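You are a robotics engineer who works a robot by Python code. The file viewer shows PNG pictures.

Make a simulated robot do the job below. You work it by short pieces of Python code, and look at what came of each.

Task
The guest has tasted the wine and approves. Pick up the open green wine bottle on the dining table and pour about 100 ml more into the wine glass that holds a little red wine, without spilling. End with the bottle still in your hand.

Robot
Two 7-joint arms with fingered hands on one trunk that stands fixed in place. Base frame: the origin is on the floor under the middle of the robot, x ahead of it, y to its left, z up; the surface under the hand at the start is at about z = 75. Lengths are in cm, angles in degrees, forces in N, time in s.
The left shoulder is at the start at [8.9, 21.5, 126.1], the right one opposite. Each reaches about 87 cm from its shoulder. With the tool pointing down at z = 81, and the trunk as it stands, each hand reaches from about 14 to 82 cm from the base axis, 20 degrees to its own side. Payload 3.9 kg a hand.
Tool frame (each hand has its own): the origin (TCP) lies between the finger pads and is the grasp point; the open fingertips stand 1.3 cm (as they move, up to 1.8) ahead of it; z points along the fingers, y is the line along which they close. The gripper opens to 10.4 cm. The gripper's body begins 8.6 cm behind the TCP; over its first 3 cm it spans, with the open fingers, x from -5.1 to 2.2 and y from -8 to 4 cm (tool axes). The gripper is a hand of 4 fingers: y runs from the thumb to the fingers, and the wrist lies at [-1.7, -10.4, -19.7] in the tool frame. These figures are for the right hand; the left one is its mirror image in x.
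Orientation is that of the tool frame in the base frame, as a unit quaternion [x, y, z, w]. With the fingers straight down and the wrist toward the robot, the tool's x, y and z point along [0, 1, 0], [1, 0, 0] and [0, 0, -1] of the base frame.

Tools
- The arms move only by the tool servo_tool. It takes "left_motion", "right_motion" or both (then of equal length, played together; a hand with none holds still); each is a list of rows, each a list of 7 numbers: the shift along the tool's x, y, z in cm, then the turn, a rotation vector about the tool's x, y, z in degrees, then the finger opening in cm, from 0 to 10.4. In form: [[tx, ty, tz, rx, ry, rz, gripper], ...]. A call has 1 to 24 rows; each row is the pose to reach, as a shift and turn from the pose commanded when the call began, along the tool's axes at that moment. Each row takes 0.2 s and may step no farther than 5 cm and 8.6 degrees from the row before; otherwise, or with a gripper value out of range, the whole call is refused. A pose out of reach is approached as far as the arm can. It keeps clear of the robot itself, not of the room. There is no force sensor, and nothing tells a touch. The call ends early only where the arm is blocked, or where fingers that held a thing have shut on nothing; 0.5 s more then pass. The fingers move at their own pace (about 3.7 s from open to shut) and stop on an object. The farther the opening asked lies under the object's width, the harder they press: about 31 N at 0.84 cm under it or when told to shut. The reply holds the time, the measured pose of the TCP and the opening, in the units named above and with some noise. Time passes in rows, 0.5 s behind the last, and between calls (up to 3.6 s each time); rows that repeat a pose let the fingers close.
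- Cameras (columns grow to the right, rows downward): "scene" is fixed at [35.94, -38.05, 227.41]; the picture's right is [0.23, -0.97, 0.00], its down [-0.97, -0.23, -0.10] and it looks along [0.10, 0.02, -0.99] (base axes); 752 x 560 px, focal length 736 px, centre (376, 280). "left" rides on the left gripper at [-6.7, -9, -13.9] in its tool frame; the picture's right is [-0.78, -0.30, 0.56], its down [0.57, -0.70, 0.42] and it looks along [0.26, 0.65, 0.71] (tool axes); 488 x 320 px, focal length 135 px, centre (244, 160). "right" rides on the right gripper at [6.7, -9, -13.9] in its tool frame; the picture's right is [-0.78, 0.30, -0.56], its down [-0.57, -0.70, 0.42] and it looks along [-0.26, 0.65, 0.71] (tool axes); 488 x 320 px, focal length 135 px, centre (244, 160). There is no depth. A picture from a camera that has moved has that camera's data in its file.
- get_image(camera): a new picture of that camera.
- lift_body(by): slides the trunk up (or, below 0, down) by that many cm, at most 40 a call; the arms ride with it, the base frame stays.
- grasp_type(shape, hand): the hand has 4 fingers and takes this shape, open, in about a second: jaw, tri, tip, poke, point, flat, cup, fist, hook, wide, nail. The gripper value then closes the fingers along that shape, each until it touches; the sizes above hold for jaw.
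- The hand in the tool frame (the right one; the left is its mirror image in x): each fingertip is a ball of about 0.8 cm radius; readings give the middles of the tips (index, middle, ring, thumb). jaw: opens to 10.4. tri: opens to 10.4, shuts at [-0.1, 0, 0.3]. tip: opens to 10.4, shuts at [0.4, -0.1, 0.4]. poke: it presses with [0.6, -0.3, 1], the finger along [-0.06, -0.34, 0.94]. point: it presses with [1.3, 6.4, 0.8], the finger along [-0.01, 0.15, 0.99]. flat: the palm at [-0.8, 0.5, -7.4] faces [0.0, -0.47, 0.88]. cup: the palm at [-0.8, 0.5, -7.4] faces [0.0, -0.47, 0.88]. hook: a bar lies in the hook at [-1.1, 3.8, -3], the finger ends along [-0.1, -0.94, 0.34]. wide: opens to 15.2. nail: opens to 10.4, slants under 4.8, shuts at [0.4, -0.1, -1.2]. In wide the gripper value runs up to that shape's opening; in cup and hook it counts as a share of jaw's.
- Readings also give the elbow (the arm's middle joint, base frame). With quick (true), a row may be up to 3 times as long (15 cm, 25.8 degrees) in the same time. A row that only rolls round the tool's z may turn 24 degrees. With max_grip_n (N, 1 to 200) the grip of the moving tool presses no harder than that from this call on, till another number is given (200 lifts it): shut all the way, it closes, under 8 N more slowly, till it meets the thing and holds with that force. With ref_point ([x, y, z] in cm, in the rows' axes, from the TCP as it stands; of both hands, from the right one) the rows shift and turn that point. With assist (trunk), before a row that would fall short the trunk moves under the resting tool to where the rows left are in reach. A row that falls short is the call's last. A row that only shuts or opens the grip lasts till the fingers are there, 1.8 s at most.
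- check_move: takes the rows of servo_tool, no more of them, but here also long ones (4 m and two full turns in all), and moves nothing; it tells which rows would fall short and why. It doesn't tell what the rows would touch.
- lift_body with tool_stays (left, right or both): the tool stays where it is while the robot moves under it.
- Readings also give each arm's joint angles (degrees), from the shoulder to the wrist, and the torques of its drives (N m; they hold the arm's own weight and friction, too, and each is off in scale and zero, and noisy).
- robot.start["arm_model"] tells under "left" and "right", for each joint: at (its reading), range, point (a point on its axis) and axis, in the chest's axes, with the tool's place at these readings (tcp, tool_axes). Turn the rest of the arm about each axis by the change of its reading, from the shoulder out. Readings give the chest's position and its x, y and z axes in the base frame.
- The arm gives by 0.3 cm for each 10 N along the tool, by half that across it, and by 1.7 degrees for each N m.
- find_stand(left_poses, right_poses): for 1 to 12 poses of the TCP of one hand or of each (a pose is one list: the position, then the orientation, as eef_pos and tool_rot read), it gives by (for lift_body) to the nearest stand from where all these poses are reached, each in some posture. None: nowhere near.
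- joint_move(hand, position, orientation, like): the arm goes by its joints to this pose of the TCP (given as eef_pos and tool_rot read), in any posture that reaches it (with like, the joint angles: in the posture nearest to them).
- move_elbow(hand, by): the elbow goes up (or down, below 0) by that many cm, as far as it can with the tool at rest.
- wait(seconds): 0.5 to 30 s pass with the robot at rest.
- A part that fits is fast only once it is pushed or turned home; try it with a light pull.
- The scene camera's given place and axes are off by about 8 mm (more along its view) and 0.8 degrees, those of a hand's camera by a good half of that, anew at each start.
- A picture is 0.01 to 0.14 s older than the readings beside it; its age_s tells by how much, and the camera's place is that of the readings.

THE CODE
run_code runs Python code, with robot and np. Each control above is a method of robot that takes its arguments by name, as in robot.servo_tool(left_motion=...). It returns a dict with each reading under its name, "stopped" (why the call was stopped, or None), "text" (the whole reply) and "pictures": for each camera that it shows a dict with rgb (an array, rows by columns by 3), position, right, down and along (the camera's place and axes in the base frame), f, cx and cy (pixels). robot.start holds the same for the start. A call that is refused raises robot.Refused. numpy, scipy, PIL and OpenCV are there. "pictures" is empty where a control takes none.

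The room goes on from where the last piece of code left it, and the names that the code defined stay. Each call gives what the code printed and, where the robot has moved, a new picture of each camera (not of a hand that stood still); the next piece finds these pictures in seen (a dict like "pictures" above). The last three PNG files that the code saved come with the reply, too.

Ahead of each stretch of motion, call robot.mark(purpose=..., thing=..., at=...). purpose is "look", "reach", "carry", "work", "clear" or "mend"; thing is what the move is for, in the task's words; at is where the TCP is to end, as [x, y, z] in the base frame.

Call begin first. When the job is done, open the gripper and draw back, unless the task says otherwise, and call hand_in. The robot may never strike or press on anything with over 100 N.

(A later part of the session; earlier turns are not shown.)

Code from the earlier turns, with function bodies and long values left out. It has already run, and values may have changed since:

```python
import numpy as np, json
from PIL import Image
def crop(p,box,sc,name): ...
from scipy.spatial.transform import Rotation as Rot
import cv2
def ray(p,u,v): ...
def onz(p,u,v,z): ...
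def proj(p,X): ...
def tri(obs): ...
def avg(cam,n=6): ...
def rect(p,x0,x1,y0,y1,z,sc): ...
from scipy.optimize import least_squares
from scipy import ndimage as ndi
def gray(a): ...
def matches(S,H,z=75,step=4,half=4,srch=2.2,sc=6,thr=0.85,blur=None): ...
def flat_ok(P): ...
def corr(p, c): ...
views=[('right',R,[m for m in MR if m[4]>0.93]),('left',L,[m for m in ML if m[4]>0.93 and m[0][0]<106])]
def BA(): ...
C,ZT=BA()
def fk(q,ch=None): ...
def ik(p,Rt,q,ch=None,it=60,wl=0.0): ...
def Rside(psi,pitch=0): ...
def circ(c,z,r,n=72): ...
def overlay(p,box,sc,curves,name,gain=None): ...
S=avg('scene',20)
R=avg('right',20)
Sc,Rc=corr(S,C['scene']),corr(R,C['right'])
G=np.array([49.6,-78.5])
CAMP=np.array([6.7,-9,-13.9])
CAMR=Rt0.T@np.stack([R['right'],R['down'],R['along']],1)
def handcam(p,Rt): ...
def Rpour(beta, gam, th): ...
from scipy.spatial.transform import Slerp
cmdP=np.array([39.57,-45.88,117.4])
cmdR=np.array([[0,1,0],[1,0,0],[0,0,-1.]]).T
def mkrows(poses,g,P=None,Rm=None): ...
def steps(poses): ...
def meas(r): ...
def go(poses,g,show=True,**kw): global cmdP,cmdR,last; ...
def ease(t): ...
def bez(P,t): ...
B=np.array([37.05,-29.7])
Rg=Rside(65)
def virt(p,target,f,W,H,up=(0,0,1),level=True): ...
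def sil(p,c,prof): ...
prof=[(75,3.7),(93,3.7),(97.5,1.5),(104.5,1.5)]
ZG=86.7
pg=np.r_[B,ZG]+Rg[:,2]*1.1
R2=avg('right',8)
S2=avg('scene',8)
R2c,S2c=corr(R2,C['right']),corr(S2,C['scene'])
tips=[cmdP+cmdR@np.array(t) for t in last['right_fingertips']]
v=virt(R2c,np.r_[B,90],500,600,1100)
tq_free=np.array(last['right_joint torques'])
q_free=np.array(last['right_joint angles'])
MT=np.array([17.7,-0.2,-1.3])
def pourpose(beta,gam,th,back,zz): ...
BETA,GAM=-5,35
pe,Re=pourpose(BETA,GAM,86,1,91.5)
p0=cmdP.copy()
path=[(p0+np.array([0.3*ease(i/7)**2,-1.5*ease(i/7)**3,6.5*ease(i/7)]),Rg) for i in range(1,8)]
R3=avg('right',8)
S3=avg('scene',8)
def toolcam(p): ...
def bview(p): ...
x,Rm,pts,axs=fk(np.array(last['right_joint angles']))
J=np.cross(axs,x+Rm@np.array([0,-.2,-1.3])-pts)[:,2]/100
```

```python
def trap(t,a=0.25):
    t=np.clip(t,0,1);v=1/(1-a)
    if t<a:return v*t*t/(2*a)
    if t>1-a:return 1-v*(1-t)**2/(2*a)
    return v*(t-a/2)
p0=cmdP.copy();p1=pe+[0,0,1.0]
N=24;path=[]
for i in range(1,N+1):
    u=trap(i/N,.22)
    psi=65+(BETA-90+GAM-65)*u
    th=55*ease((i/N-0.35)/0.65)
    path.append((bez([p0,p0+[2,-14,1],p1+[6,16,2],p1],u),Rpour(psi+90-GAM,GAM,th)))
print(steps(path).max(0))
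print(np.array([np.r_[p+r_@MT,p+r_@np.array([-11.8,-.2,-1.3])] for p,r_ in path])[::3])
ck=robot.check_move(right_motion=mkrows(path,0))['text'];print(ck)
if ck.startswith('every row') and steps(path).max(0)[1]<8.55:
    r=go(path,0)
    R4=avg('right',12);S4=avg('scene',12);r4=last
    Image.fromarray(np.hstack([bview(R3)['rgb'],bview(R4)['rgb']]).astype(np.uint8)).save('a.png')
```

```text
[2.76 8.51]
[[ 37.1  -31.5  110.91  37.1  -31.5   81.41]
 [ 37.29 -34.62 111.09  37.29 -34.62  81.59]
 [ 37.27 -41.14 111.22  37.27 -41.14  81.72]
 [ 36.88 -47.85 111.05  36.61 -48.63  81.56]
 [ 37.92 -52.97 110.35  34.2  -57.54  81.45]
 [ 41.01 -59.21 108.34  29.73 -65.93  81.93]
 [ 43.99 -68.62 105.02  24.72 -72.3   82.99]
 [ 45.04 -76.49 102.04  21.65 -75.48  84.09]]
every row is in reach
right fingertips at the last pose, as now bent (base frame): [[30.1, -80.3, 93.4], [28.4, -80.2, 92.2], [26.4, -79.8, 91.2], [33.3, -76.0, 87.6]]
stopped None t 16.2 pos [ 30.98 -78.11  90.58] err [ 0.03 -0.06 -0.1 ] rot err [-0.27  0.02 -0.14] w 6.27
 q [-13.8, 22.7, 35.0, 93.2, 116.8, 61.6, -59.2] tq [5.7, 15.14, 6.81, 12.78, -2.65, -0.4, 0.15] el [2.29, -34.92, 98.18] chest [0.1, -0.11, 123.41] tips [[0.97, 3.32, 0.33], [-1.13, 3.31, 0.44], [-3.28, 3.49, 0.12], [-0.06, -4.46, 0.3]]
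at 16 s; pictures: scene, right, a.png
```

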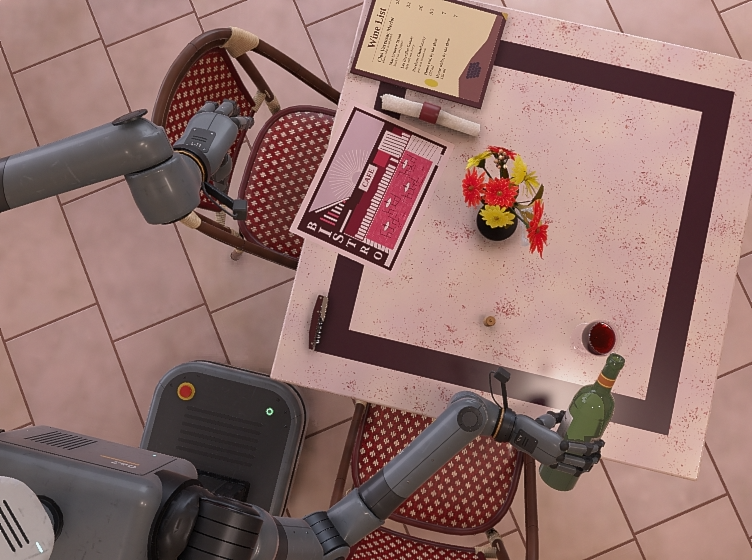

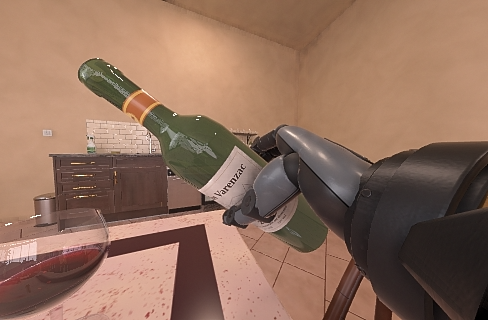

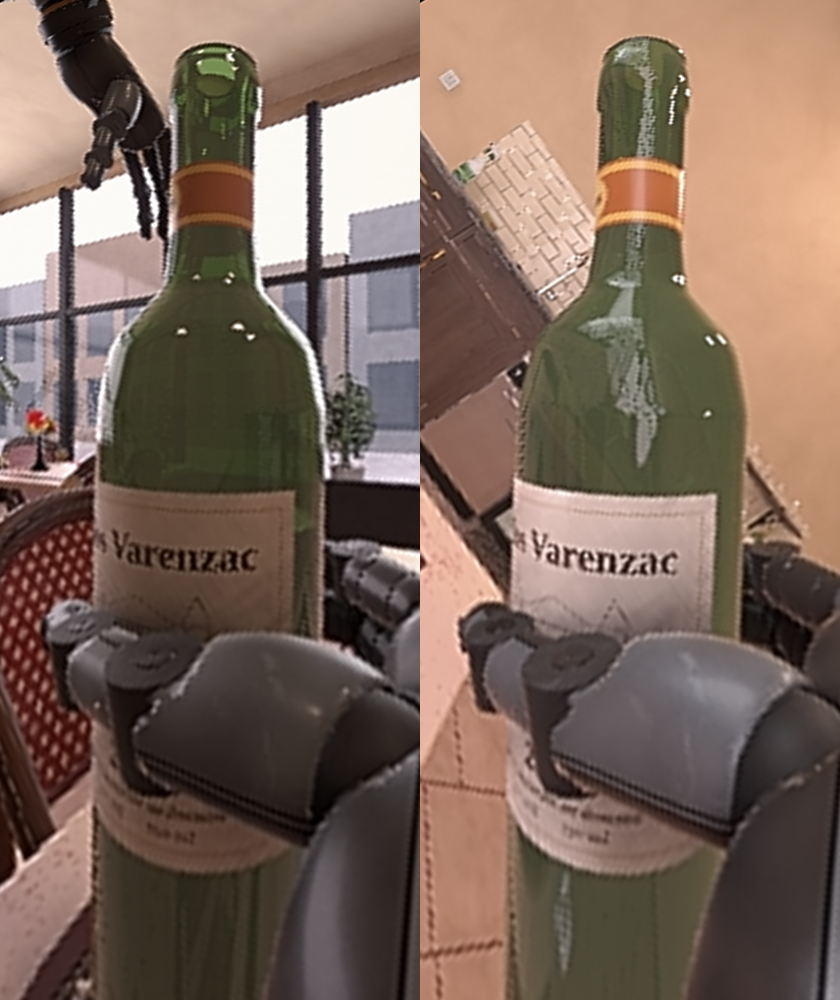

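```python
R4c,S4c=corr(R4,C['right']),corr(S4,C['scene'])
print(R4['position'],handcam(cmdP,cmdR)['position'],R4['along'],handcam(cmdP,cmdR)['along'])
v4=virt(R4c,np.r_[G,85],2000,1000,1000)
i1=overlay(v4,(0,0,1000,1000),1,[circ(G,88.3,3.15),circ(G,83.8,3.2)],'a.png')
def ring(c,a,r,n=48):
    a=a/np.linalg.norm(a);u=np.cross(a,[0.3,0.5,.8]);u/=np.linalg.norm(u);w=np.cross(a,u);t=np.linspace(0,2*np.pi,n+1)
    return c+r*(np.outer(np.cos(t),u)+np.outer(np.sin(t),w))
def bottle_curves(m,a): return [ring(m,a,1.3),ring(m-a*3.4,a,1.35),ring(m-a*5.3,a,1.4),ring(m-a*12.75,a,3.7),ring(m-a*28.5,a,3.7)]
m=cmdP+cmdR@MT
overlay(S4c,(525,310,655,500),6,bottle_curves(m,cmdR[:,0])+[circ(G,88.3,3.15)],'b.png')
band=[np.array([onz(Sc,*proj(S,[120-v_/10,-12-u_/10,75]),ZT) for u_,v_ in pts_]) for pts_ in ([(817,300),(817,797),(400,797)],[(875,300),(875,855.5),(400,856)])]
overlay(R4c,(0,40,340,320),4,bottle_curves(m,cmdR[:,0])+band,'c.png')
```

```text
[ 37.53 -62.13  94.7 ] [ 37.52 -62.02  95.02] [-0.37 -0.93 -0.05] [-0.37 -0.93 -0.05]
at 16 s; pictures: a.png, b.png, c.png
```

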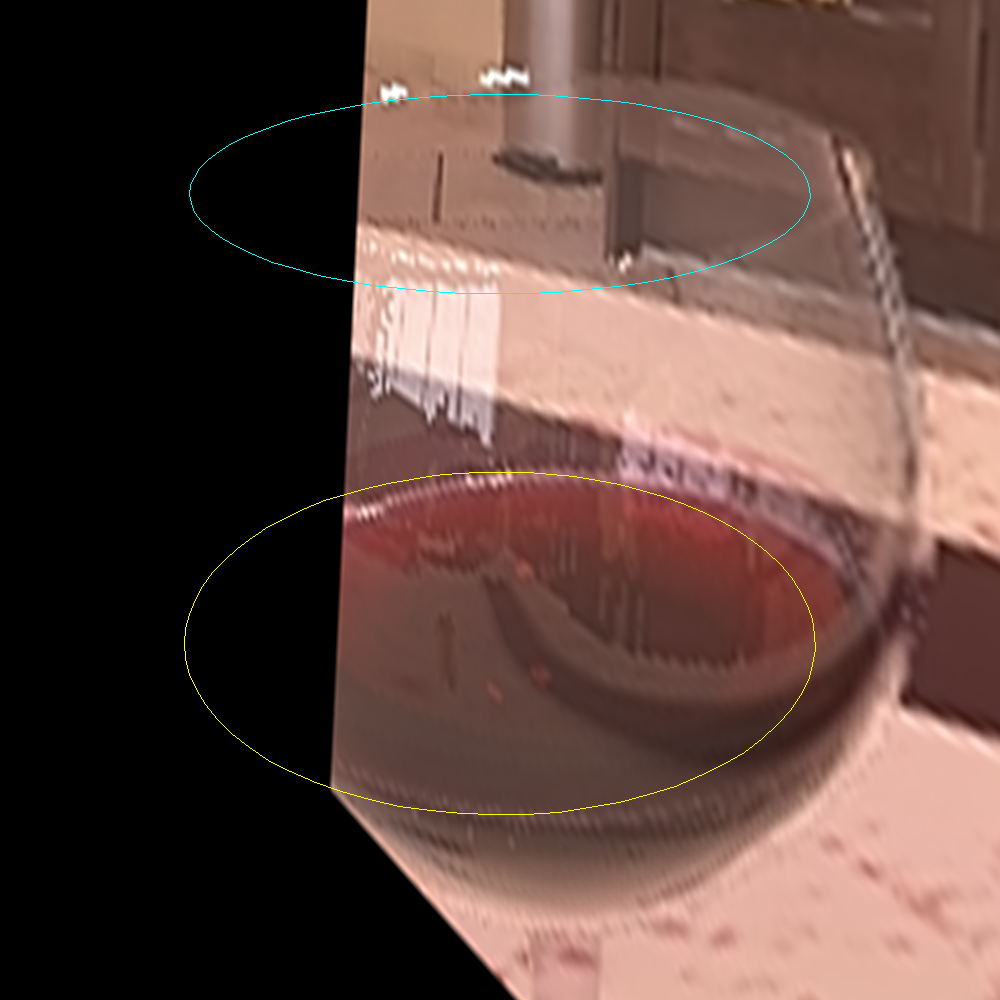

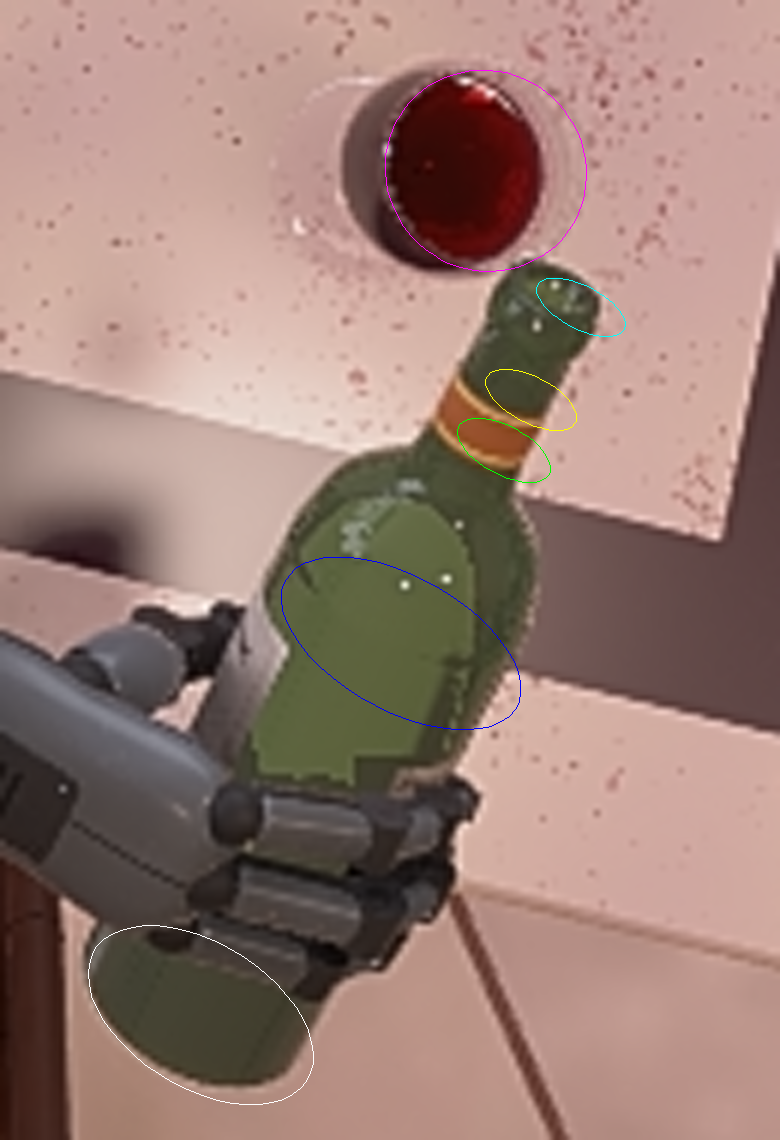

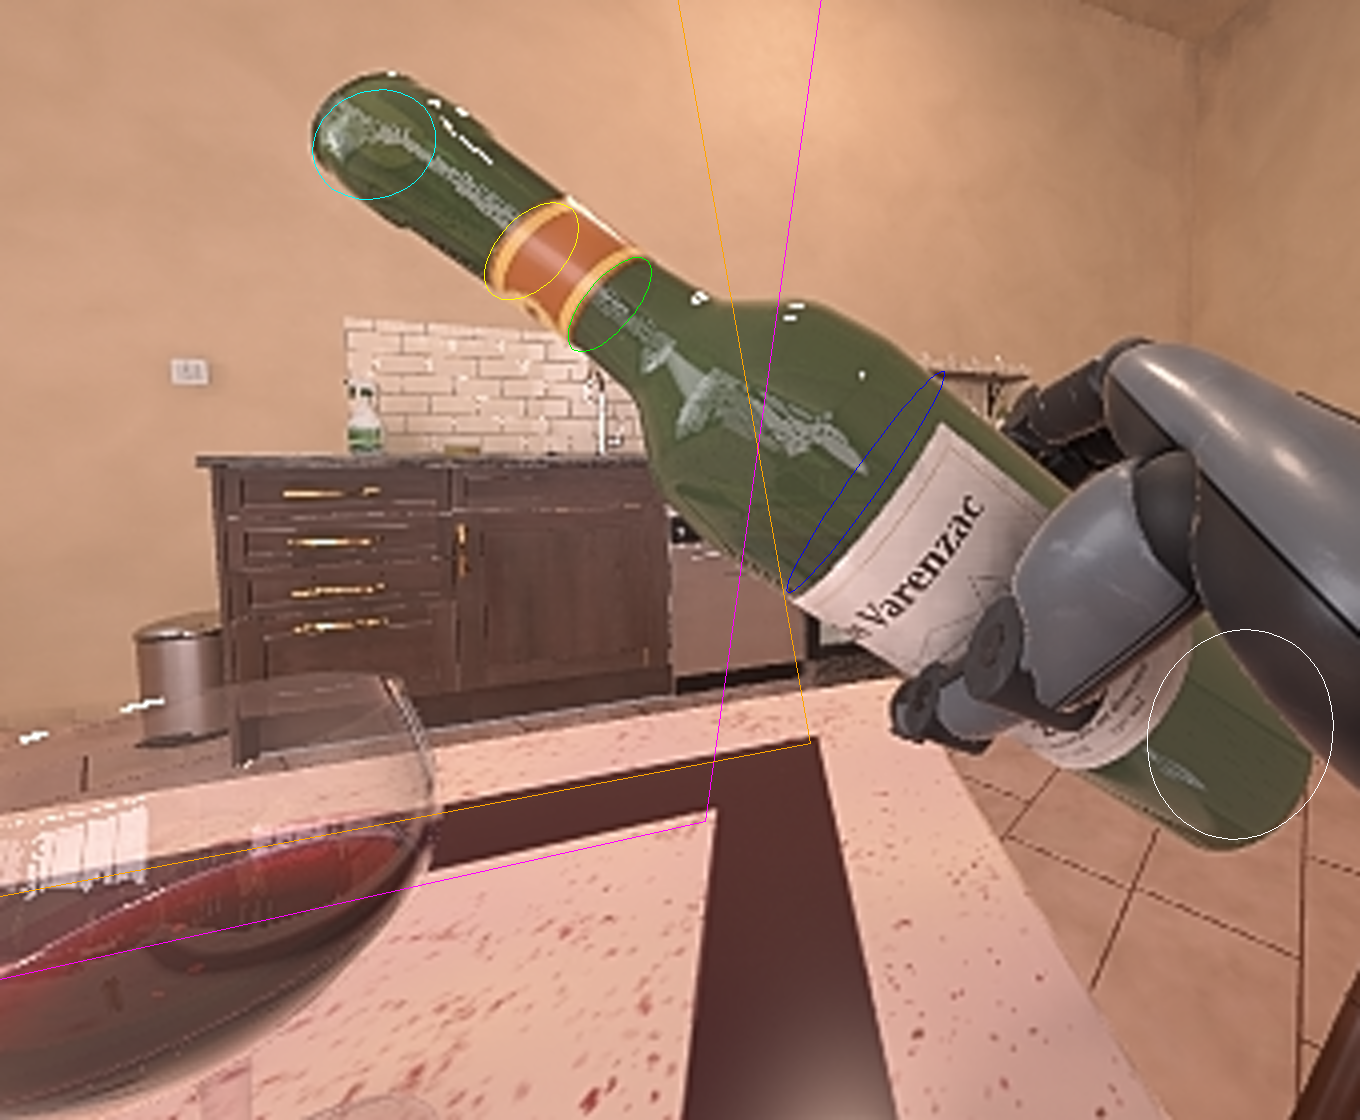

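```python
def samp(img,uv): return ndi.map_coordinates(img,[uv[...,1]-.5,uv[...,0]-.5],order=3,mode='nearest')
def edgepts(p,A,Bq,n,srch=4,thr=12,sign=1):
    g=gray(np.asarray(p['rgb'],np.float32));out=[]
    A=np.array(A,float);Bq=np.array(Bq,float)
    for t in np.linspace(0,1,n):
        X=A+(Bq-A)*t
        if (X-p['position'])@p['along']<3:continue
        u=proj(p,X);d=proj(p,X+(Bq-A)*1e-3)-u;d/=np.linalg.norm(d);nn=np.array([-d[1],d[0]])
        if not(6<u[0]<g.shape[1]-6 and 6<u[1]<g.shape[0]-6):continue
        ss=np.arange(-srch,srch+.01,.1)
        pr=samp(g,u+ss[:,None,None]*nn+np.arange(-1.5,1.6,.75)[None,:,None]*d).mean(1)
        gr=np.gradient(ndi.gaussian_filter1d(pr,5),.1)*sign;k=gr.argmax()
        if gr[k]>thr and 3<k<len(ss)-4: out.append(u+ss[k]*nn)
    return np.array(out)
z=ZT
LN={'in_near':((40.2,-33,z),(40.2,-91,z)),'out_near':((34.4,-97,z),(34.4,-28,z)),'in_right':((42,-92.9,z),(100,-92.9,z)),'out_right':((106,-98.7,z),(36,-98.7,z))}
S3c=corr(S3,C['scene']);R3c=corr(R3,C['right'])
SL={}
for k,(a,b) in LN.items():
    e=edgepts(S3c,a,b,60,3,sign=-1)
    for it in range(3):
        c=e.mean(0);d=np.linalg.svd(e-c)[2][0];rs=(e-c)@[-d[1],d[0]];e=e[abs(rs)<max(.25,1.5*rs.std())]
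    SL[k]=(c-d*150,c+d*150);print(k,len(e),rs.std(),onz(Sc,*SL[k][0],z),onz(Sc,*SL[k][1],z))
E4={k:edgepts(R4c,a,b,90,5,sign=-1) for k,(a,b) in LN.items()}
E4={k:e[e[:,0]>114] for k,e in E4.items()}
print({k:len(e) for k,e in E4.items()})
M4=[m for m in matches(Sc,R4c,z=ZT,step=2,half=2.5,srch=1.8,thr=0.8) if m[0][0]<50 and m[0][1]<-72]
for m in M4: print(m[0][:2],(m[1]-m[0])[:2],m[3],round(float(m[4]),2))
M3=[m for m in matches(S4c,R3c,z=ZT,step=3,half=3,srch=1.8,thr=0.85) if m[0][0]<70]
for m in M3: print('3',m[0][:2],(m[1]-m[0])[:2],m[3],round(float(m[4]),2))
Image.fromarray(np.hstack([rect(Sc,24,62,-108,-72,ZT,16),rect(R4c,24,62,-108,-72,ZT,16)]).astype(np.uint8)).save('a.png')
```

```text
in_near 55 0.0468991719422247 [ 40.28 -33.62  74.96] [ 40.46 -94.89  74.96]
out_near 52 0.05328796476110162 [ 34.54 -97.33  74.96] [ 34.41 -36.38  74.96]
in_right 60 0.05596577150983895 [ 39.64 -92.68  74.96] [103.31 -92.6   74.96]
out_right 60 0.06848587591534389 [103.18 -98.49  74.96] [ 39.6  -98.58  74.96]
{'in_near': 18, 'out_near': 26, 'in_right': 14, 'out_right': 22}
[  32. -102.] [-0.48 -1.07] [211.7  216.46] 0.86
[  32. -100.] [-0.28 -0.95] [212.1  219.79] 0.86
[  34. -102.] [-0.64 -1.12] [205.5  217.42] 0.84
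[  34. -100.] [-0.51 -0.85] [205.91 221.06] 0.99
[ 34. -98.] [-0.51 -0.88] [206.69 224.5 ] 0.99
[  36. -102.] [-0.48 -1.03] [198.03 218.82] 0.84
[ 36. -98.] [-0.53 -0.88] [199.09 225.92] 0.99
[ 36. -96.] [-0.53 -0.89] [199.63 229.87] 0.99
[  38. -102.] [-0.51 -1.01] [190.88 220.05] 0.88
[  40. -102.] [-0.51 -0.99] [183.34 221.34] 0.89
[ 40. -94.] [-0.45 -0.88] [181.54 238.27] 0.98
[ 40. -92.] [-0.46 -0.92] [181.09 243.63] 0.99
[  42. -102.] [-0.47 -0.96] [175.38 222.72] 0.86
[ 42. -92.] [-0.45 -0.92] [170.6  245.99] 0.99
[  48. -102.] [-0.43 -0.96] [149.72 227.03] 0.91
3 [ 35. -24.] [-0.05  0.51] [301.63 276.14] 0.97
3 [ 47. -51.] [ 0.18 -0.13] [403.82 131.64] 0.96
3 [ 50. -54.] [ 0.12 -0.19] [405.46 114.45] 0.98
3 [ 50. -51.] [ 0.22 -0.13] [387.67 127.24] 0.91
3 [ 50. -48.] [ 0.21 -0.12] [372.21 138.89] 0.9
3 [ 53. -57.] [-0.97 -0.14] [411.93 100.01] 0.91
3 [ 53. -54.] [ 0.2  -0.16] [389.67 112.07] 0.92
3 [ 59. -66.] [ 0.36 -0.32] [422.54  60.41] 0.89
3 [ 59. -60.] [ 0.39 -0.2 ] [391.95  86.35] 0.85
3 [ 59. -57.] [ 0.33 -0.13] [378.59  97.92] 0.91
3 [ 65. -60.] [0.75 0.07] [368.67  87.77] 0.95
3 [ 65. -54.] [ 1.12 -0.59] [349.48 104.22] 0.98
3 [ 68. -75.] [ 0.46 -0.44] [422.09  31.67] 0.96
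3 [ 68. -72.] [ 0.45 -0.41] [408.56  44.18] 0.93
at 16 s; pictures: a.png
```

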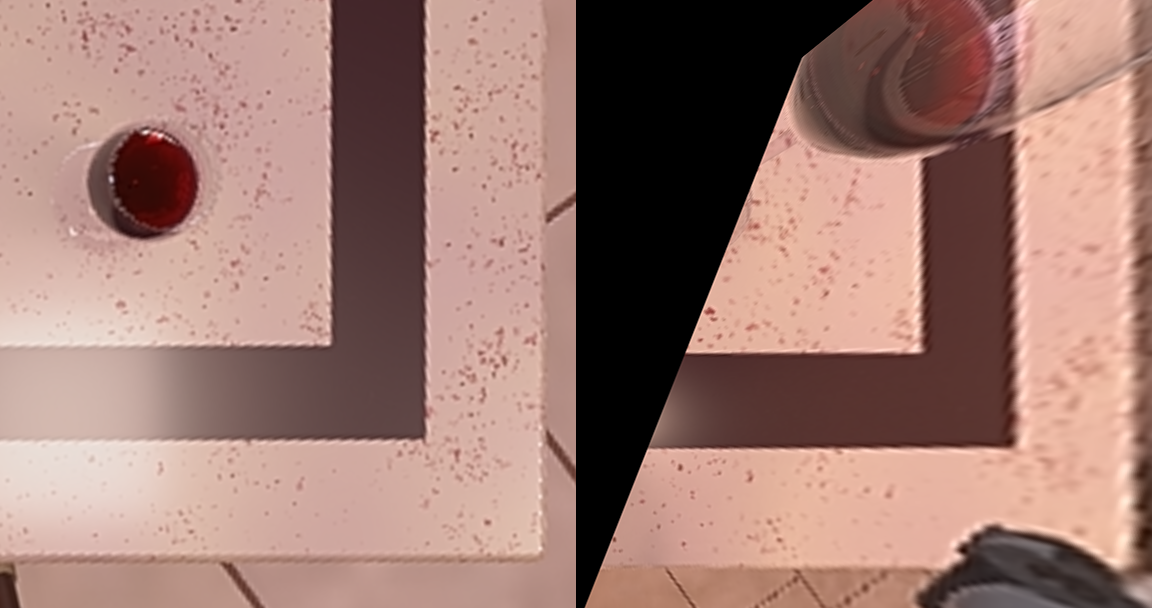

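```python
def matches2(S,H,xr,yr,z,step=2,half=2.5,srch=1.6,sc=10,thr=0.6):
    x0,x1,y0,y1=xr[0]-6,xr[1]+6,yr[0]-6,yr[1]+6
    a=rect(S,x0,x1,y0,y1,z,sc)[...,1];b=rect(H,x0,x1,y0,y1,z,sc)[...,1];b0=b;a0=a
    hp=lambda a:cv2.GaussianBlur(a,(0,0),1.6)-cv2.GaussianBlur(a,(0,0),8)
    a=hp(a);b=hp(b);out=[];h=int(half*sc);s=int(srch*sc)
    for X in np.arange(xr[0],xr[1],step):
        for Y in np.arange(yr[0],yr[1],step):
            Pw=np.array([X,Y,z],float);i=int(round((x1-X)*sc));j=int(round((y1-Y)*sc))
            t=a[i-h:i+h+1,j-h:j+h+1];w=b[i-h-s:i+h+s+1,j-h-s:j+h+s+1]
            if b0[i-h:i+h+1,j-h:j+h+1].min()<40:continue
            m=cv2.matchTemplate(w,t,cv2.TM_CCOEFF_NORMED);k=np.unravel_index(m.argmax(),m.shape)
            if m.max()<thr or min(k)==0 or max(k)==2*s:continue
            f=lambda l,c,r:(l-r)/(2*(l-2*c+r))
            di=k[0]-s+f(*m[k[0]-1:k[0]+2,k[1]]);dj=k[1]-s+f(*m[k[0],k[1]-1:k[1]+2])
            Q=Pw+[-di/sc,-dj/sc,0];out.append((Pw,Q,proj(S,Pw),proj(H,Q),m.max()))
    return out
M4b=matches2(Sc,R4c,(43,51),(-89,-77),ZT,half=2)
for m in M4b: print(m[0][:2],(m[1]-m[0])[:2],m[3],round(float(m[4]),2))
M4a=[m for m in M4 if m[4]>0.95]+[m for m in M4b if m[4]>0.7]
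M3a=[m for m in M3 if m[4]>0.89 and m[0][0] not in(65,) and m[1][0]-m[0][0]>-0.5 and m[0][0]>40]
views=views[:2]+[('right',R3,M3a),('right',R4,M4a)]
def BA2():
    nv=len(views)
    def res(x):
        C={'scene':x[0:6],'right':x[6:12],'left':x[12:18]};z=x[18];V=x[19:].reshape(nv,6)
        s=corr(S,C['scene']);r=[]
        for (n,p,M),dv in zip(views,V):
            q=corr(p,C[n]+dv)
            for m in M: r+=list((proj(q,onz(s,*m[2],z))-m[3])/0.25)
        # fingertips seen from above at the pre-grasp
        for t,uv in (([1.11,5.93,.28],(305+690/9,310+232/9)),([0,-6.04,.14],(305+345/9,310+684/9))):
            r+=list((proj(s,np.array([34.47,-35.25,87.45])+Rg@np.array(t))-uv)/0.9)
        r+=list(x[0:3]/[.5,.5,.9])+list(x[3:6]/.5)+list(x[6:18]/.3)+[(z-75)/0.6]+list((V/[.12,.12,.12,.15,.15,.15]).ravel())
        return np.array(r)
    o=least_squares(res,np.r_[np.zeros(18),75.,np.zeros(6*nv)],loss='soft_l1',f_scale=2)
    print(o.x[:19],'\n',o.x[19:].reshape(nv,6),np.sqrt(np.mean(o.fun**2)))
    return {'scene':o.x[0:6],'right':o.x[6:12],'left':o.x[12:18]},o.x[18],o.x[19:].reshape(nv,6)
C_old=C;C,ZT,DV=BA2()
Sc,Rc,R4c,S4c=corr(S,C['scene']),corr(R,C['right']+DV[0]),corr(R4,C['right']+DV[3]),corr(S4,C['scene'])
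def frm(v,p,u,w):
    o,d=ray(v,u,w);return proj(corr(p,C_old['right']),o+d*20)
X,e=tri([(Sc,605.7,338.1),(R4c,*frm(v4,R4,560,172))]);print('rim',X,e)
G=X[:2];ZR=X[2]
v4=virt(R4c,np.r_[G,85],2000,1000,1000)
i1=overlay(v4,(0,0,1000,1000),1,[circ(G,ZR,3.15),circ(G,ZR-4.6,3.2)],'a.png')
overlay(Sc,(562,308,632,368),15,[circ(G,ZR,3.15),circ(G,ZR-4.6,3.2),circ(G,ZT+.2,3.3)],'b.png');
```

```text
[ 43. -89.] [-0.45 -0.86] [162.39 257.92] 0.99
[ 43. -87.] [-0.44 -0.84] [160.18 266.43] 0.98
[ 43. -85.] [-0.43 -0.83] [157.58 276.38] 0.98
[ 43. -83.] [-0.44 -0.83] [154.62 288.18] 0.97
[ 45. -89.] [-0.43 -0.85] [149.59 261.11] 0.95
[ 45. -87.] [-0.43 -0.84] [146.24 270.15] 0.97
[ 45. -85.] [-0.42 -0.82] [142.3  280.84] 0.86
[ 47. -89.] [-0.42 -0.85] [135.96 264.48] 0.96
[ 47. -87.] [-0.42 -0.86] [131.42 274.02] 0.91
[ 47. -85.] [0.97 0.98] [106.71 301.92] 0.7
[ 49. -89.] [-0.39 -0.85] [121.36 268.09] 0.97
[ 49. -87.] [-0.4  -0.83] [115.36 278.4 ] 0.67
[ 0.02  0.04 -0.61  0.02 -0.29  0.13  0.16  0.01 -0.59 -0.5   0.19  0.26  0.11  0.07 -0.04 -0.21 -0.13 -0.24 75.01] 
 [[ 0.01  0.02 -0.04 -0.16  0.01 -0.  ]
 [ 0.02  0.01 -0.01 -0.05 -0.03 -0.06]
 [ 0.04 -0.02  0.03  0.01  0.02  0.05]
 [-0.02  0.01 -0.06  0.04  0.01  0.01]] 7.0438728469573535
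rim [ 49.34 -78.77  88.18] [array([-0. , -0.1]), array([ 0.3, -0.1])]
at 16 s; pictures: a.png, b.png
```

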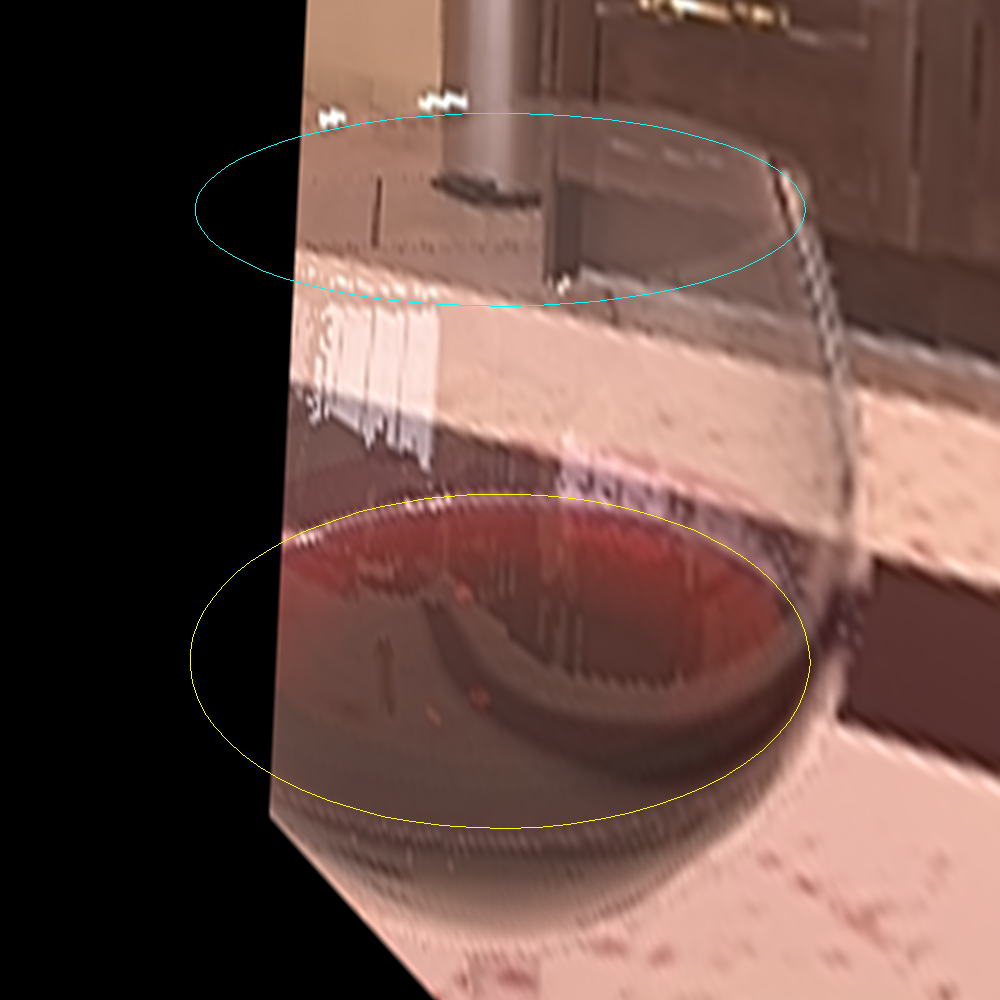

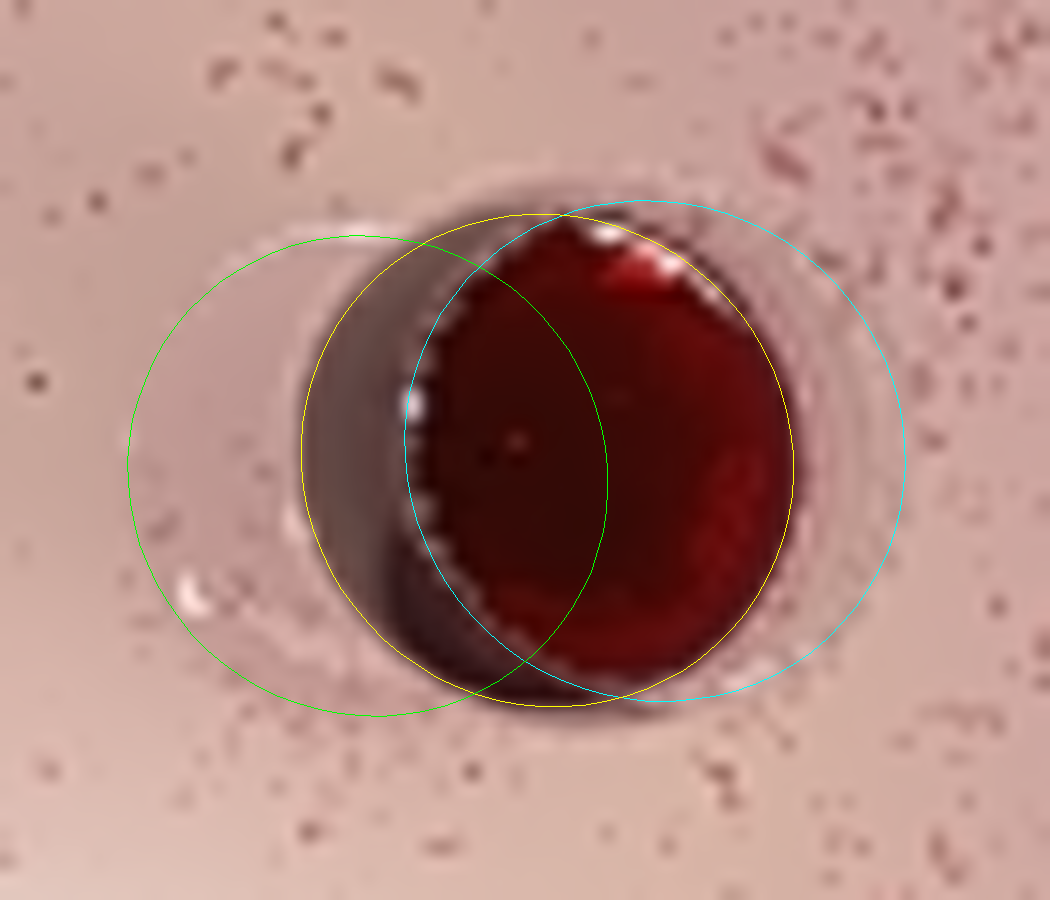

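```python
v4old=v4;R4old=R4c
views[3]=('right',R4,[m for m in M4a if m[4]>0.8])
C,ZT,DV=BA2()
Sc,Rc,R4c,S4c=corr(S,C['scene']),corr(R,C['right']+DV[0]),corr(R4,C['right']+DV[3]),corr(S4,C['scene'])
def frm2(u,w):
    o,d=ray(v4old,u,w);return proj(R4old,o+d*20)
X,e=tri([(Sc,605.8,338.1),(R4c,*frm2(502,183))]);print('rim',X,e);G=X[:2];ZR=X[2]
# bottle silhouette fit
def silpts(p,m,a,ss,rr):
    out=[]
    for s_,r_ in zip(ss,rr):
        c=m-a*s_;d=p['position']-c;d=d-a*(d@a);D=np.linalg.norm(d);d/=D;n=np.cross(a,d)
        out.append([c+r_*(d*r_/D+sg*n*np.sqrt(1-(r_/D)**2)) for sg in (1,-1)])
    return np.array(out)
def greenedge(p,m,a,ss,rr,srch):
    img=np.asarray(p['rgb'],np.float32);g=img[...,0]
    X=silpts(p,m,a,ss,rr);X2=silpts(p,m,a,ss,rr+.02);X3=silpts(p,m,a,ss+.02,rr);out=[]
    for i in range(len(ss)):
        for j in range(2):
            u=proj(p,X[i,j]);d=proj(p,X3[i,j])-u;d/=np.linalg.norm(d);n=np.array([-d[1],d[0]])
            if n@(proj(p,X2[i,j])-u)<0:n=-n
            t=np.arange(-srch,srch+.01,.1);uv=u+t[:,None]*n
            pr=cv2.remap(img,(uv[None,:,0]-.5).astype(np.float32),(uv[None,:,1]-.5).astype(np.float32),cv2.INTER_CUBIC)[0]
            gr=np.gradient(ndi.gaussian_filter1d(pr[:,0],5),.1);k=gr.argmax()
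            if gr[k]>20 and 3<k<len(t)-4: out.append((ss[i],j,uv[k]))
    return out
def raydist(p,uv,m,a):
    o,d=ray(p,*uv);n=np.cross(a,d);n/=np.linalg.norm(n);return abs((o-m)@n)
def fitbottle(H,Sv,m,a,srch=6,verbose=True):
    for it in range(3):
        obs=[]
        for p,sets in ((H,[(np.arange(2.1,3.2,.2),1.36,0),(np.arange(11.5,12.8,.2),3.7,1),(np.arange(23.5,28,.5),3.7,1)]),(Sv,[(np.arange(2.1,3.2,.2),1.36,0),(np.arange(11.5,28,.5),3.7,1)])):
            for ss,r_,k in sets: obs+=[(p,uv,k) for s_,j,uv in greenedge(p,m,a,ss,np.full(len(ss),r_),srch if it==0 else 2.5)]
        u=np.cross(a,[0,0,1.]);u/=np.linalg.norm(u);w=np.cross(a,u)
        def un(x):
            a2=a+u*x[2]+w*x[3];return m+u*x[0]+w*x[1],a2/np.linalg.norm(a2)
        o=least_squares(lambda x:[(raydist(p,uv,*un(x))-x[4+k])/.05 for p,uv,k in obs],[0,0,0,0,1.36,3.7],loss='cauchy')
        m,a=un(o.x)
    if verbose:print('n',len(obs),'radii',o.x[4:],'med',np.median(abs(o.fun)))
    return m,a
hc=handcam(np.zeros(3),np.eye(3))
def toolpose(p):
    M=np.stack([p['right'],p['down'],p['along']],1)@CAMR.T;U,_,V=np.linalg.svd(M);M=U@V
    return p['position']-M@CAMP,M
m0,_=tri([(S4c,525+556/6,310+290/6),(R4c,376/4,40+130/4)]);print(m0,_)
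P4,RR4=toolpose(R4)
a0=m0-(P4+RR4@np.array([0,-.3,-1.4]));a0/=np.linalg.norm(a0)
m,a=fitbottle(R4c,S4c,m0,a0)
print('mouth',m,'axis',a,'tilt',np.degrees(np.arccos(a[2])),'tool',RR4.T@(m-P4),np.degrees(RR4.T@a),'cmd',cmdR.T@(m-cmdP))
overlay(S4c,(525,310,655,500),6,bottle_curves(m,a)+[circ(G,ZR,3.12)],'b.png')
overlay(R4c,(0,40,340,320),4,bottle_curves(m,a)+[circ(G,ZR,3.12)],'c.png')
v4=virt(R4c,np.r_[G,85],2000,1000,1000)
gz=np.array([-7.2,-6.8,-6.2,-5.5,-4.8,-4,-3.2,-2.4,-1.6,-.8,0]);gr_=np.array([.6,1.6,2.4,3.0,3.36,3.6,3.67,3.63,3.5,3.32,3.1])
overlay(v4,(0,0,1000,1000),1,[circ(G,ZR+z_,r_) for z_,r_ in zip(gz,gr_)],'a.png');
```

```text
[ 0.01  0.05 -0.73  0.03 -0.28  0.13  0.19  0.01 -0.6  -0.5   0.19  0.26  0.1   0.06 -0.03 -0.2  -0.14 -0.24 74.95] 
 [[ 0.01  0.02 -0.03 -0.15  0.02 -0.  ]
 [ 0.02  0.01 -0.   -0.05 -0.03 -0.06]
 [ 0.04 -0.01  0.03  0.01  0.03  0.05]
 [-0.02 -0.01 -0.06  0.03 -0.    0.01]] 0.42572797167644116
rim [ 49.34 -78.81  88.31] [array([-0., -0.]), array([ 0.1, -0. ])]
[ 45.18 -77.6  101.55] [array([-0. , -0.2]), array([0.6, 0.1])]
n 82 radii [1.34 3.63] med 0.6766306971942959
mouth [ 45.18 -77.61 101.55] axis [ 0.8  -0.04  0.6 ] tilt 52.91594223015307 tool [17.96 -0.22 -2.01] [57.25  0.75 -2.26] cmd [17.81 -0.31 -1.83]
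at 16 s; pictures: b.png, c.png, a.png
```

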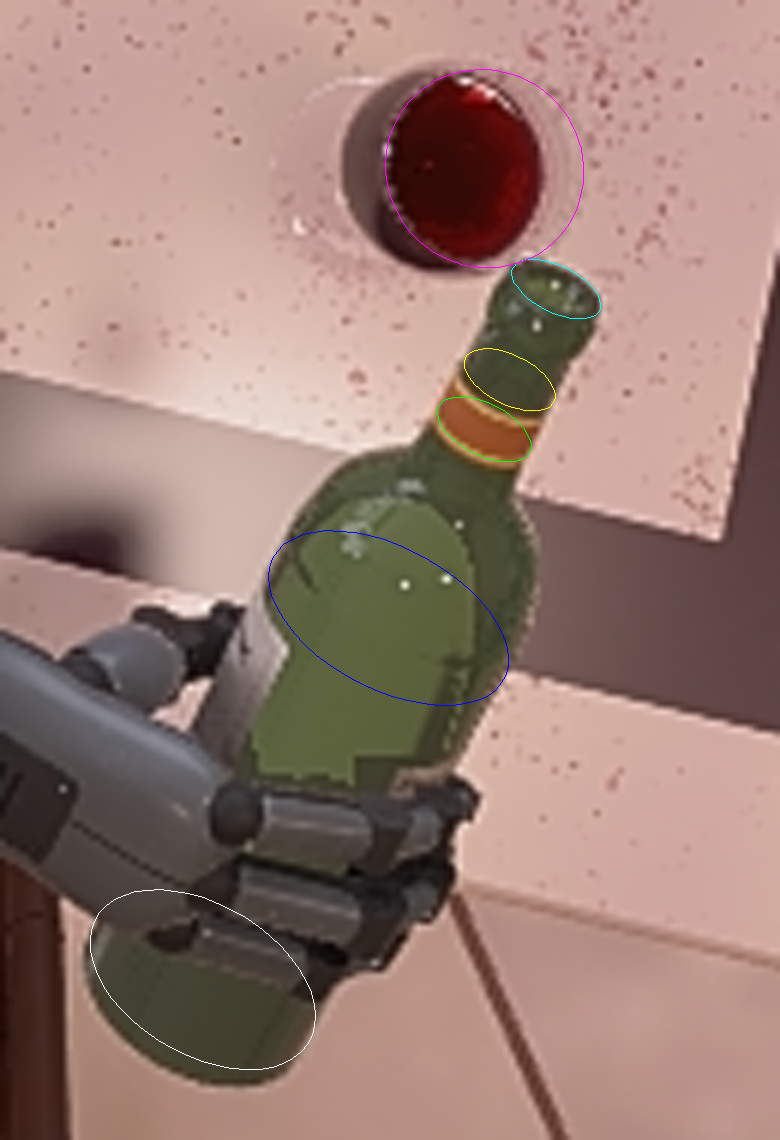

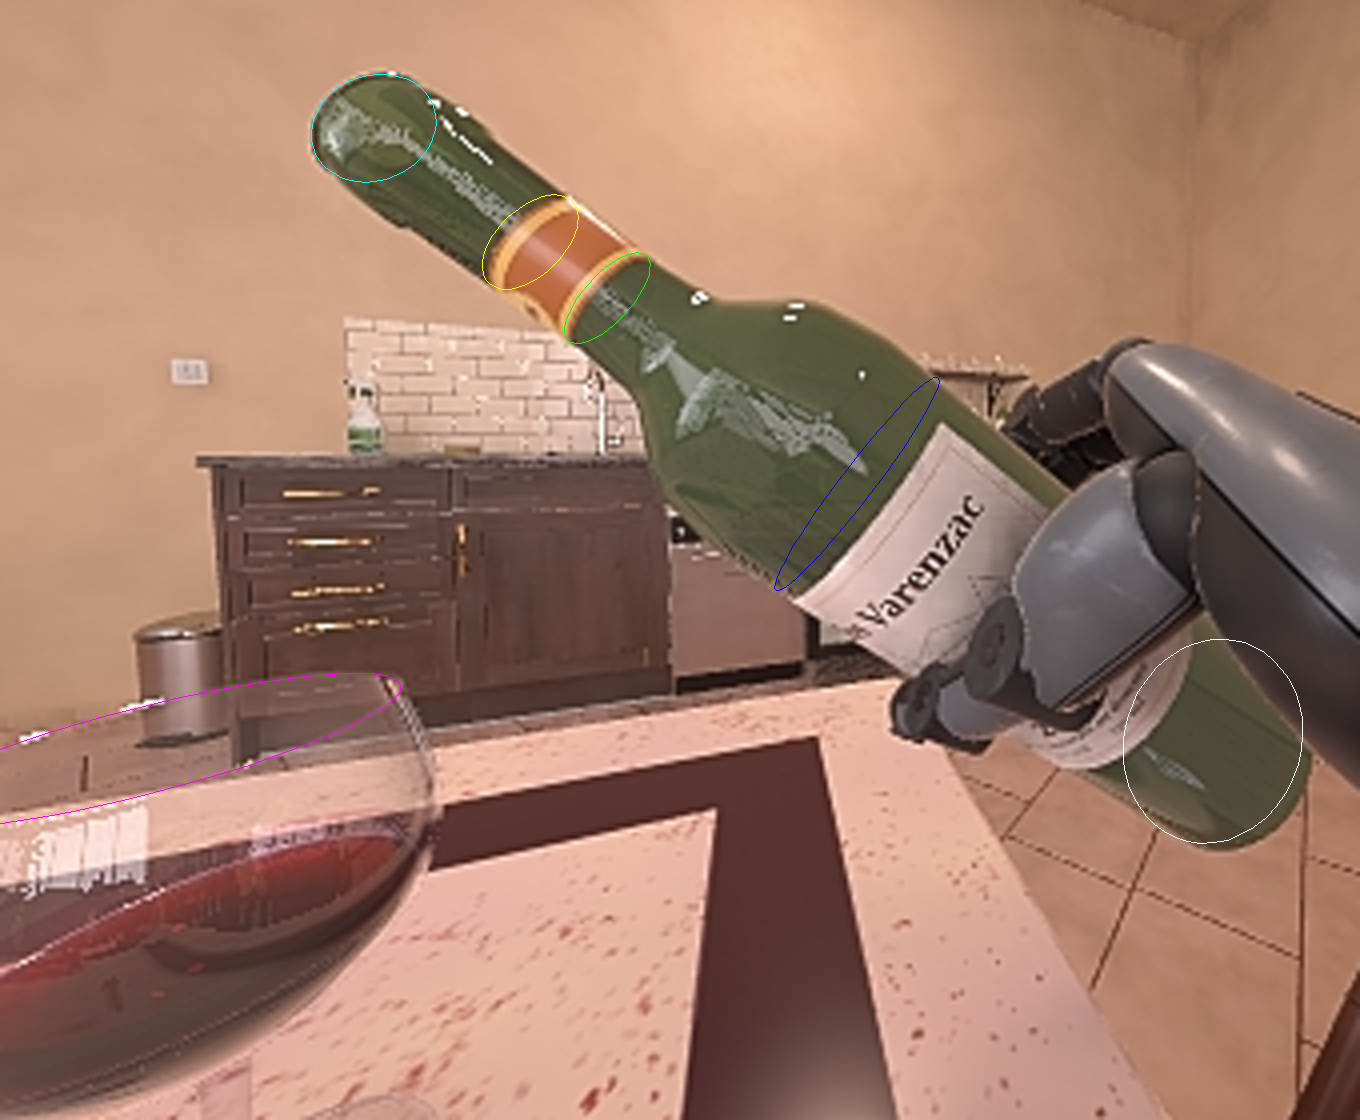

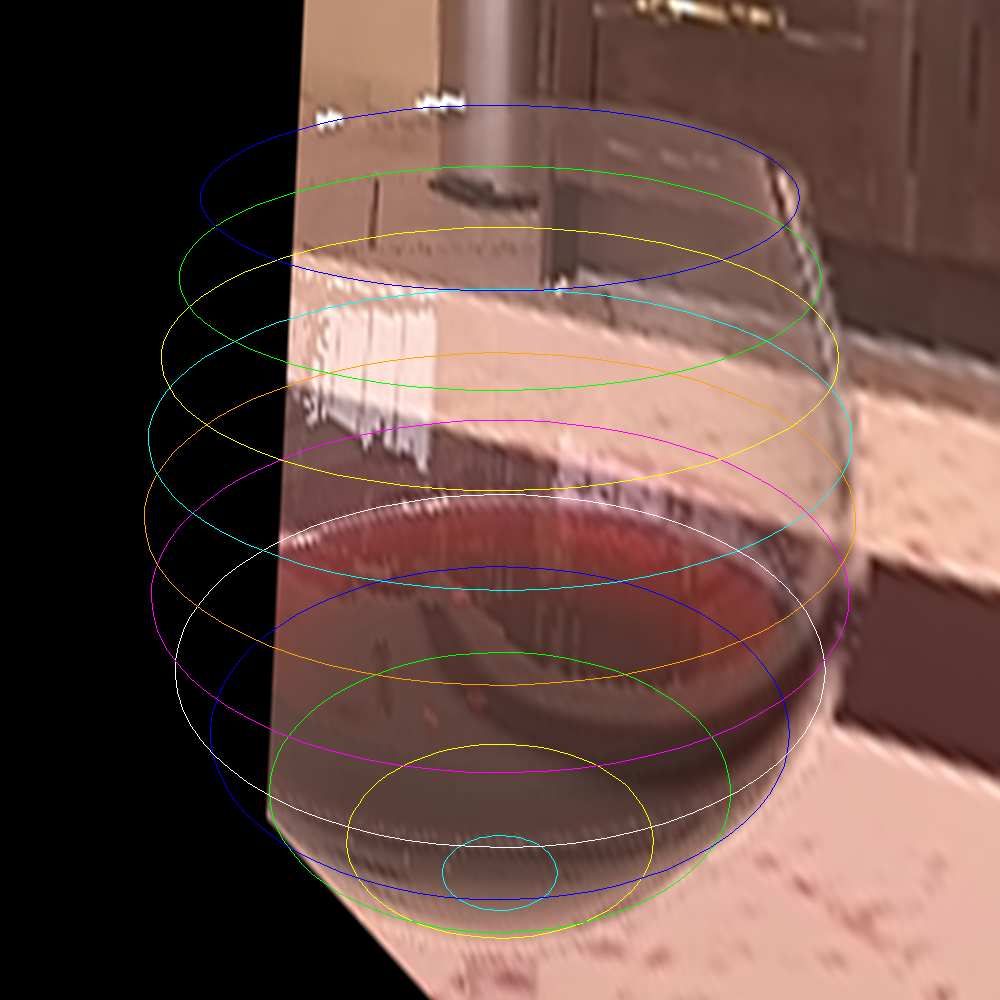

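```python
from scipy.interpolate import PchipInterpolator as PC
rin=PC(gz,gr_+0.04-0.19)
zz=np.linspace(-7,0,701);VV=np.cumsum(np.pi*rin(zz)**2)*0.01
vol=lambda h:np.interp(h,zz,VV)
H0=-4.8;print('now',vol(H0),'room',vol(0)-vol(H0),'target level',np.interp(vol(H0)+100,VV,zz))
bs=np.linspace(0,28.9,290);br=np.interp(bs,[0,5.3,6.5,7.2,8,9,10,11,28.3,28.9],[.95,1.05,1.2,1.55,2.2,2.95,3.3,3.35,3.35,3.0])
def vb(th,head=0):
    t=np.radians(th);h=np.clip((-.95+head/np.sin(t)+bs/np.tan(t))/br,-1,1)
    return np.sum(br**2*(np.pi-np.arccos(h)+h*np.sqrt(1-h*h)))*0.1
print([(t,round(vb(t)),round(vb(t,.6))) for t in (70,74,76,78,80,81,82,83,84,85,86,87,88,89,90)])
MT=np.array([17.85,-0.3,-1.9])
p1,R1_=pourpose(BETA,GAM,74,1.5,ZR+5.2)
robot.mark(purpose="work",thing="pour wine from the bottle into the wine glass",at=[float(v) for v in pourpose(BETA,GAM,87,1.2,ZR+3.1)[0]])
p0=cmdP.copy();N=9
path=[(p0+(p1-p0)*ease(i/N),Rpour(BETA,GAM,55+19*ease(i/N))) for i in range(1,N+1)]
print(p0,p1)
r=go(path,0);print(list(r['pictures']),[r['pictures'][k]['age_s'] for k in r['pictures']])
r5=r;R5=avg('right',12);S5=avg('scene',12)
R5c,S5c=corr(R5,C['right']),corr(S5,C['scene'])
AT=RR4.T@a
P5,RR5=toolpose(R5)
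m,a=fitbottle(R5c,S5c,P5+RR5@np.array([17.96,-.22,-2.0]),RR5@AT)
print('mouth',m,'axis',a,'tilt',np.degrees(np.arccos(a[2])),'tool',RR5.T@(m-P5),np.degrees(RR5.T@a),'cmd',cmdR.T@(m-cmdP))
overlay(S5c,(525,310,655,500),6,bottle_curves(m,a)+[circ(G,ZR,3.12)],'b.png')
v5=virt(R5c,np.r_[G,88],1300,1000,1000)
overlay(v5,(0,0,1000,1000),1,[circ(G,ZR,3.12),circ(G,ZR+H0,rin(H0)),ring(m,a,1.3)],'a.png');
```

```text
now 43.0154042293318 room 169.51483499409335 target level -2.1281732537991527
[(70, 740, 748), (74, 720, 741), (76, 703, 732), (78, 677, 717), (80, 640, 692), (81, 614, 675), (82, 581, 652), (83, 543, 622), (84, 502, 586), (85, 458, 546), (86, 413, 504), (87, 367, 459), (88, 321, 413), (89, 276, 367), (90, 232, 321)]
[ 30.95 -78.05  90.68] [ 30.83 -78.93  87.77]
stopped None t 18.5 pos [ 30.77 -78.99  87.65] err [-0.06 -0.06 -0.12] rot err [0.29 0.36 0.17] w 6.25
 q [-12.9, 26.0, 32.2, 87.4, 117.1, 61.7, -74.1] tq [6.24, 16.33, 7.25, 11.62, -2.74, -0.19, 0.1] el [2.55, -36.13, 98.66] chest [0.11, -0.12, 123.41] tips [[0.97, 3.32, 0.33], [-1.13, 3.31, 0.44], [-3.28, 3.49, 0.12], [-0.02, -4.61, 0.28]]
[] []
n 82 radii [1.26 3.65] med 0.7035467797223749
mouth [ 47.83 -78.87  93.24] axis [ 0.95 -0.07  0.3 ] tilt 72.8094522448632 tool [17.97 -0.25 -1.74] [57.27  0.64 -1.57] cmd [17.78 -0.4  -1.6 ]
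at 19 s; pictures: scene, right, b.png, a.png
```

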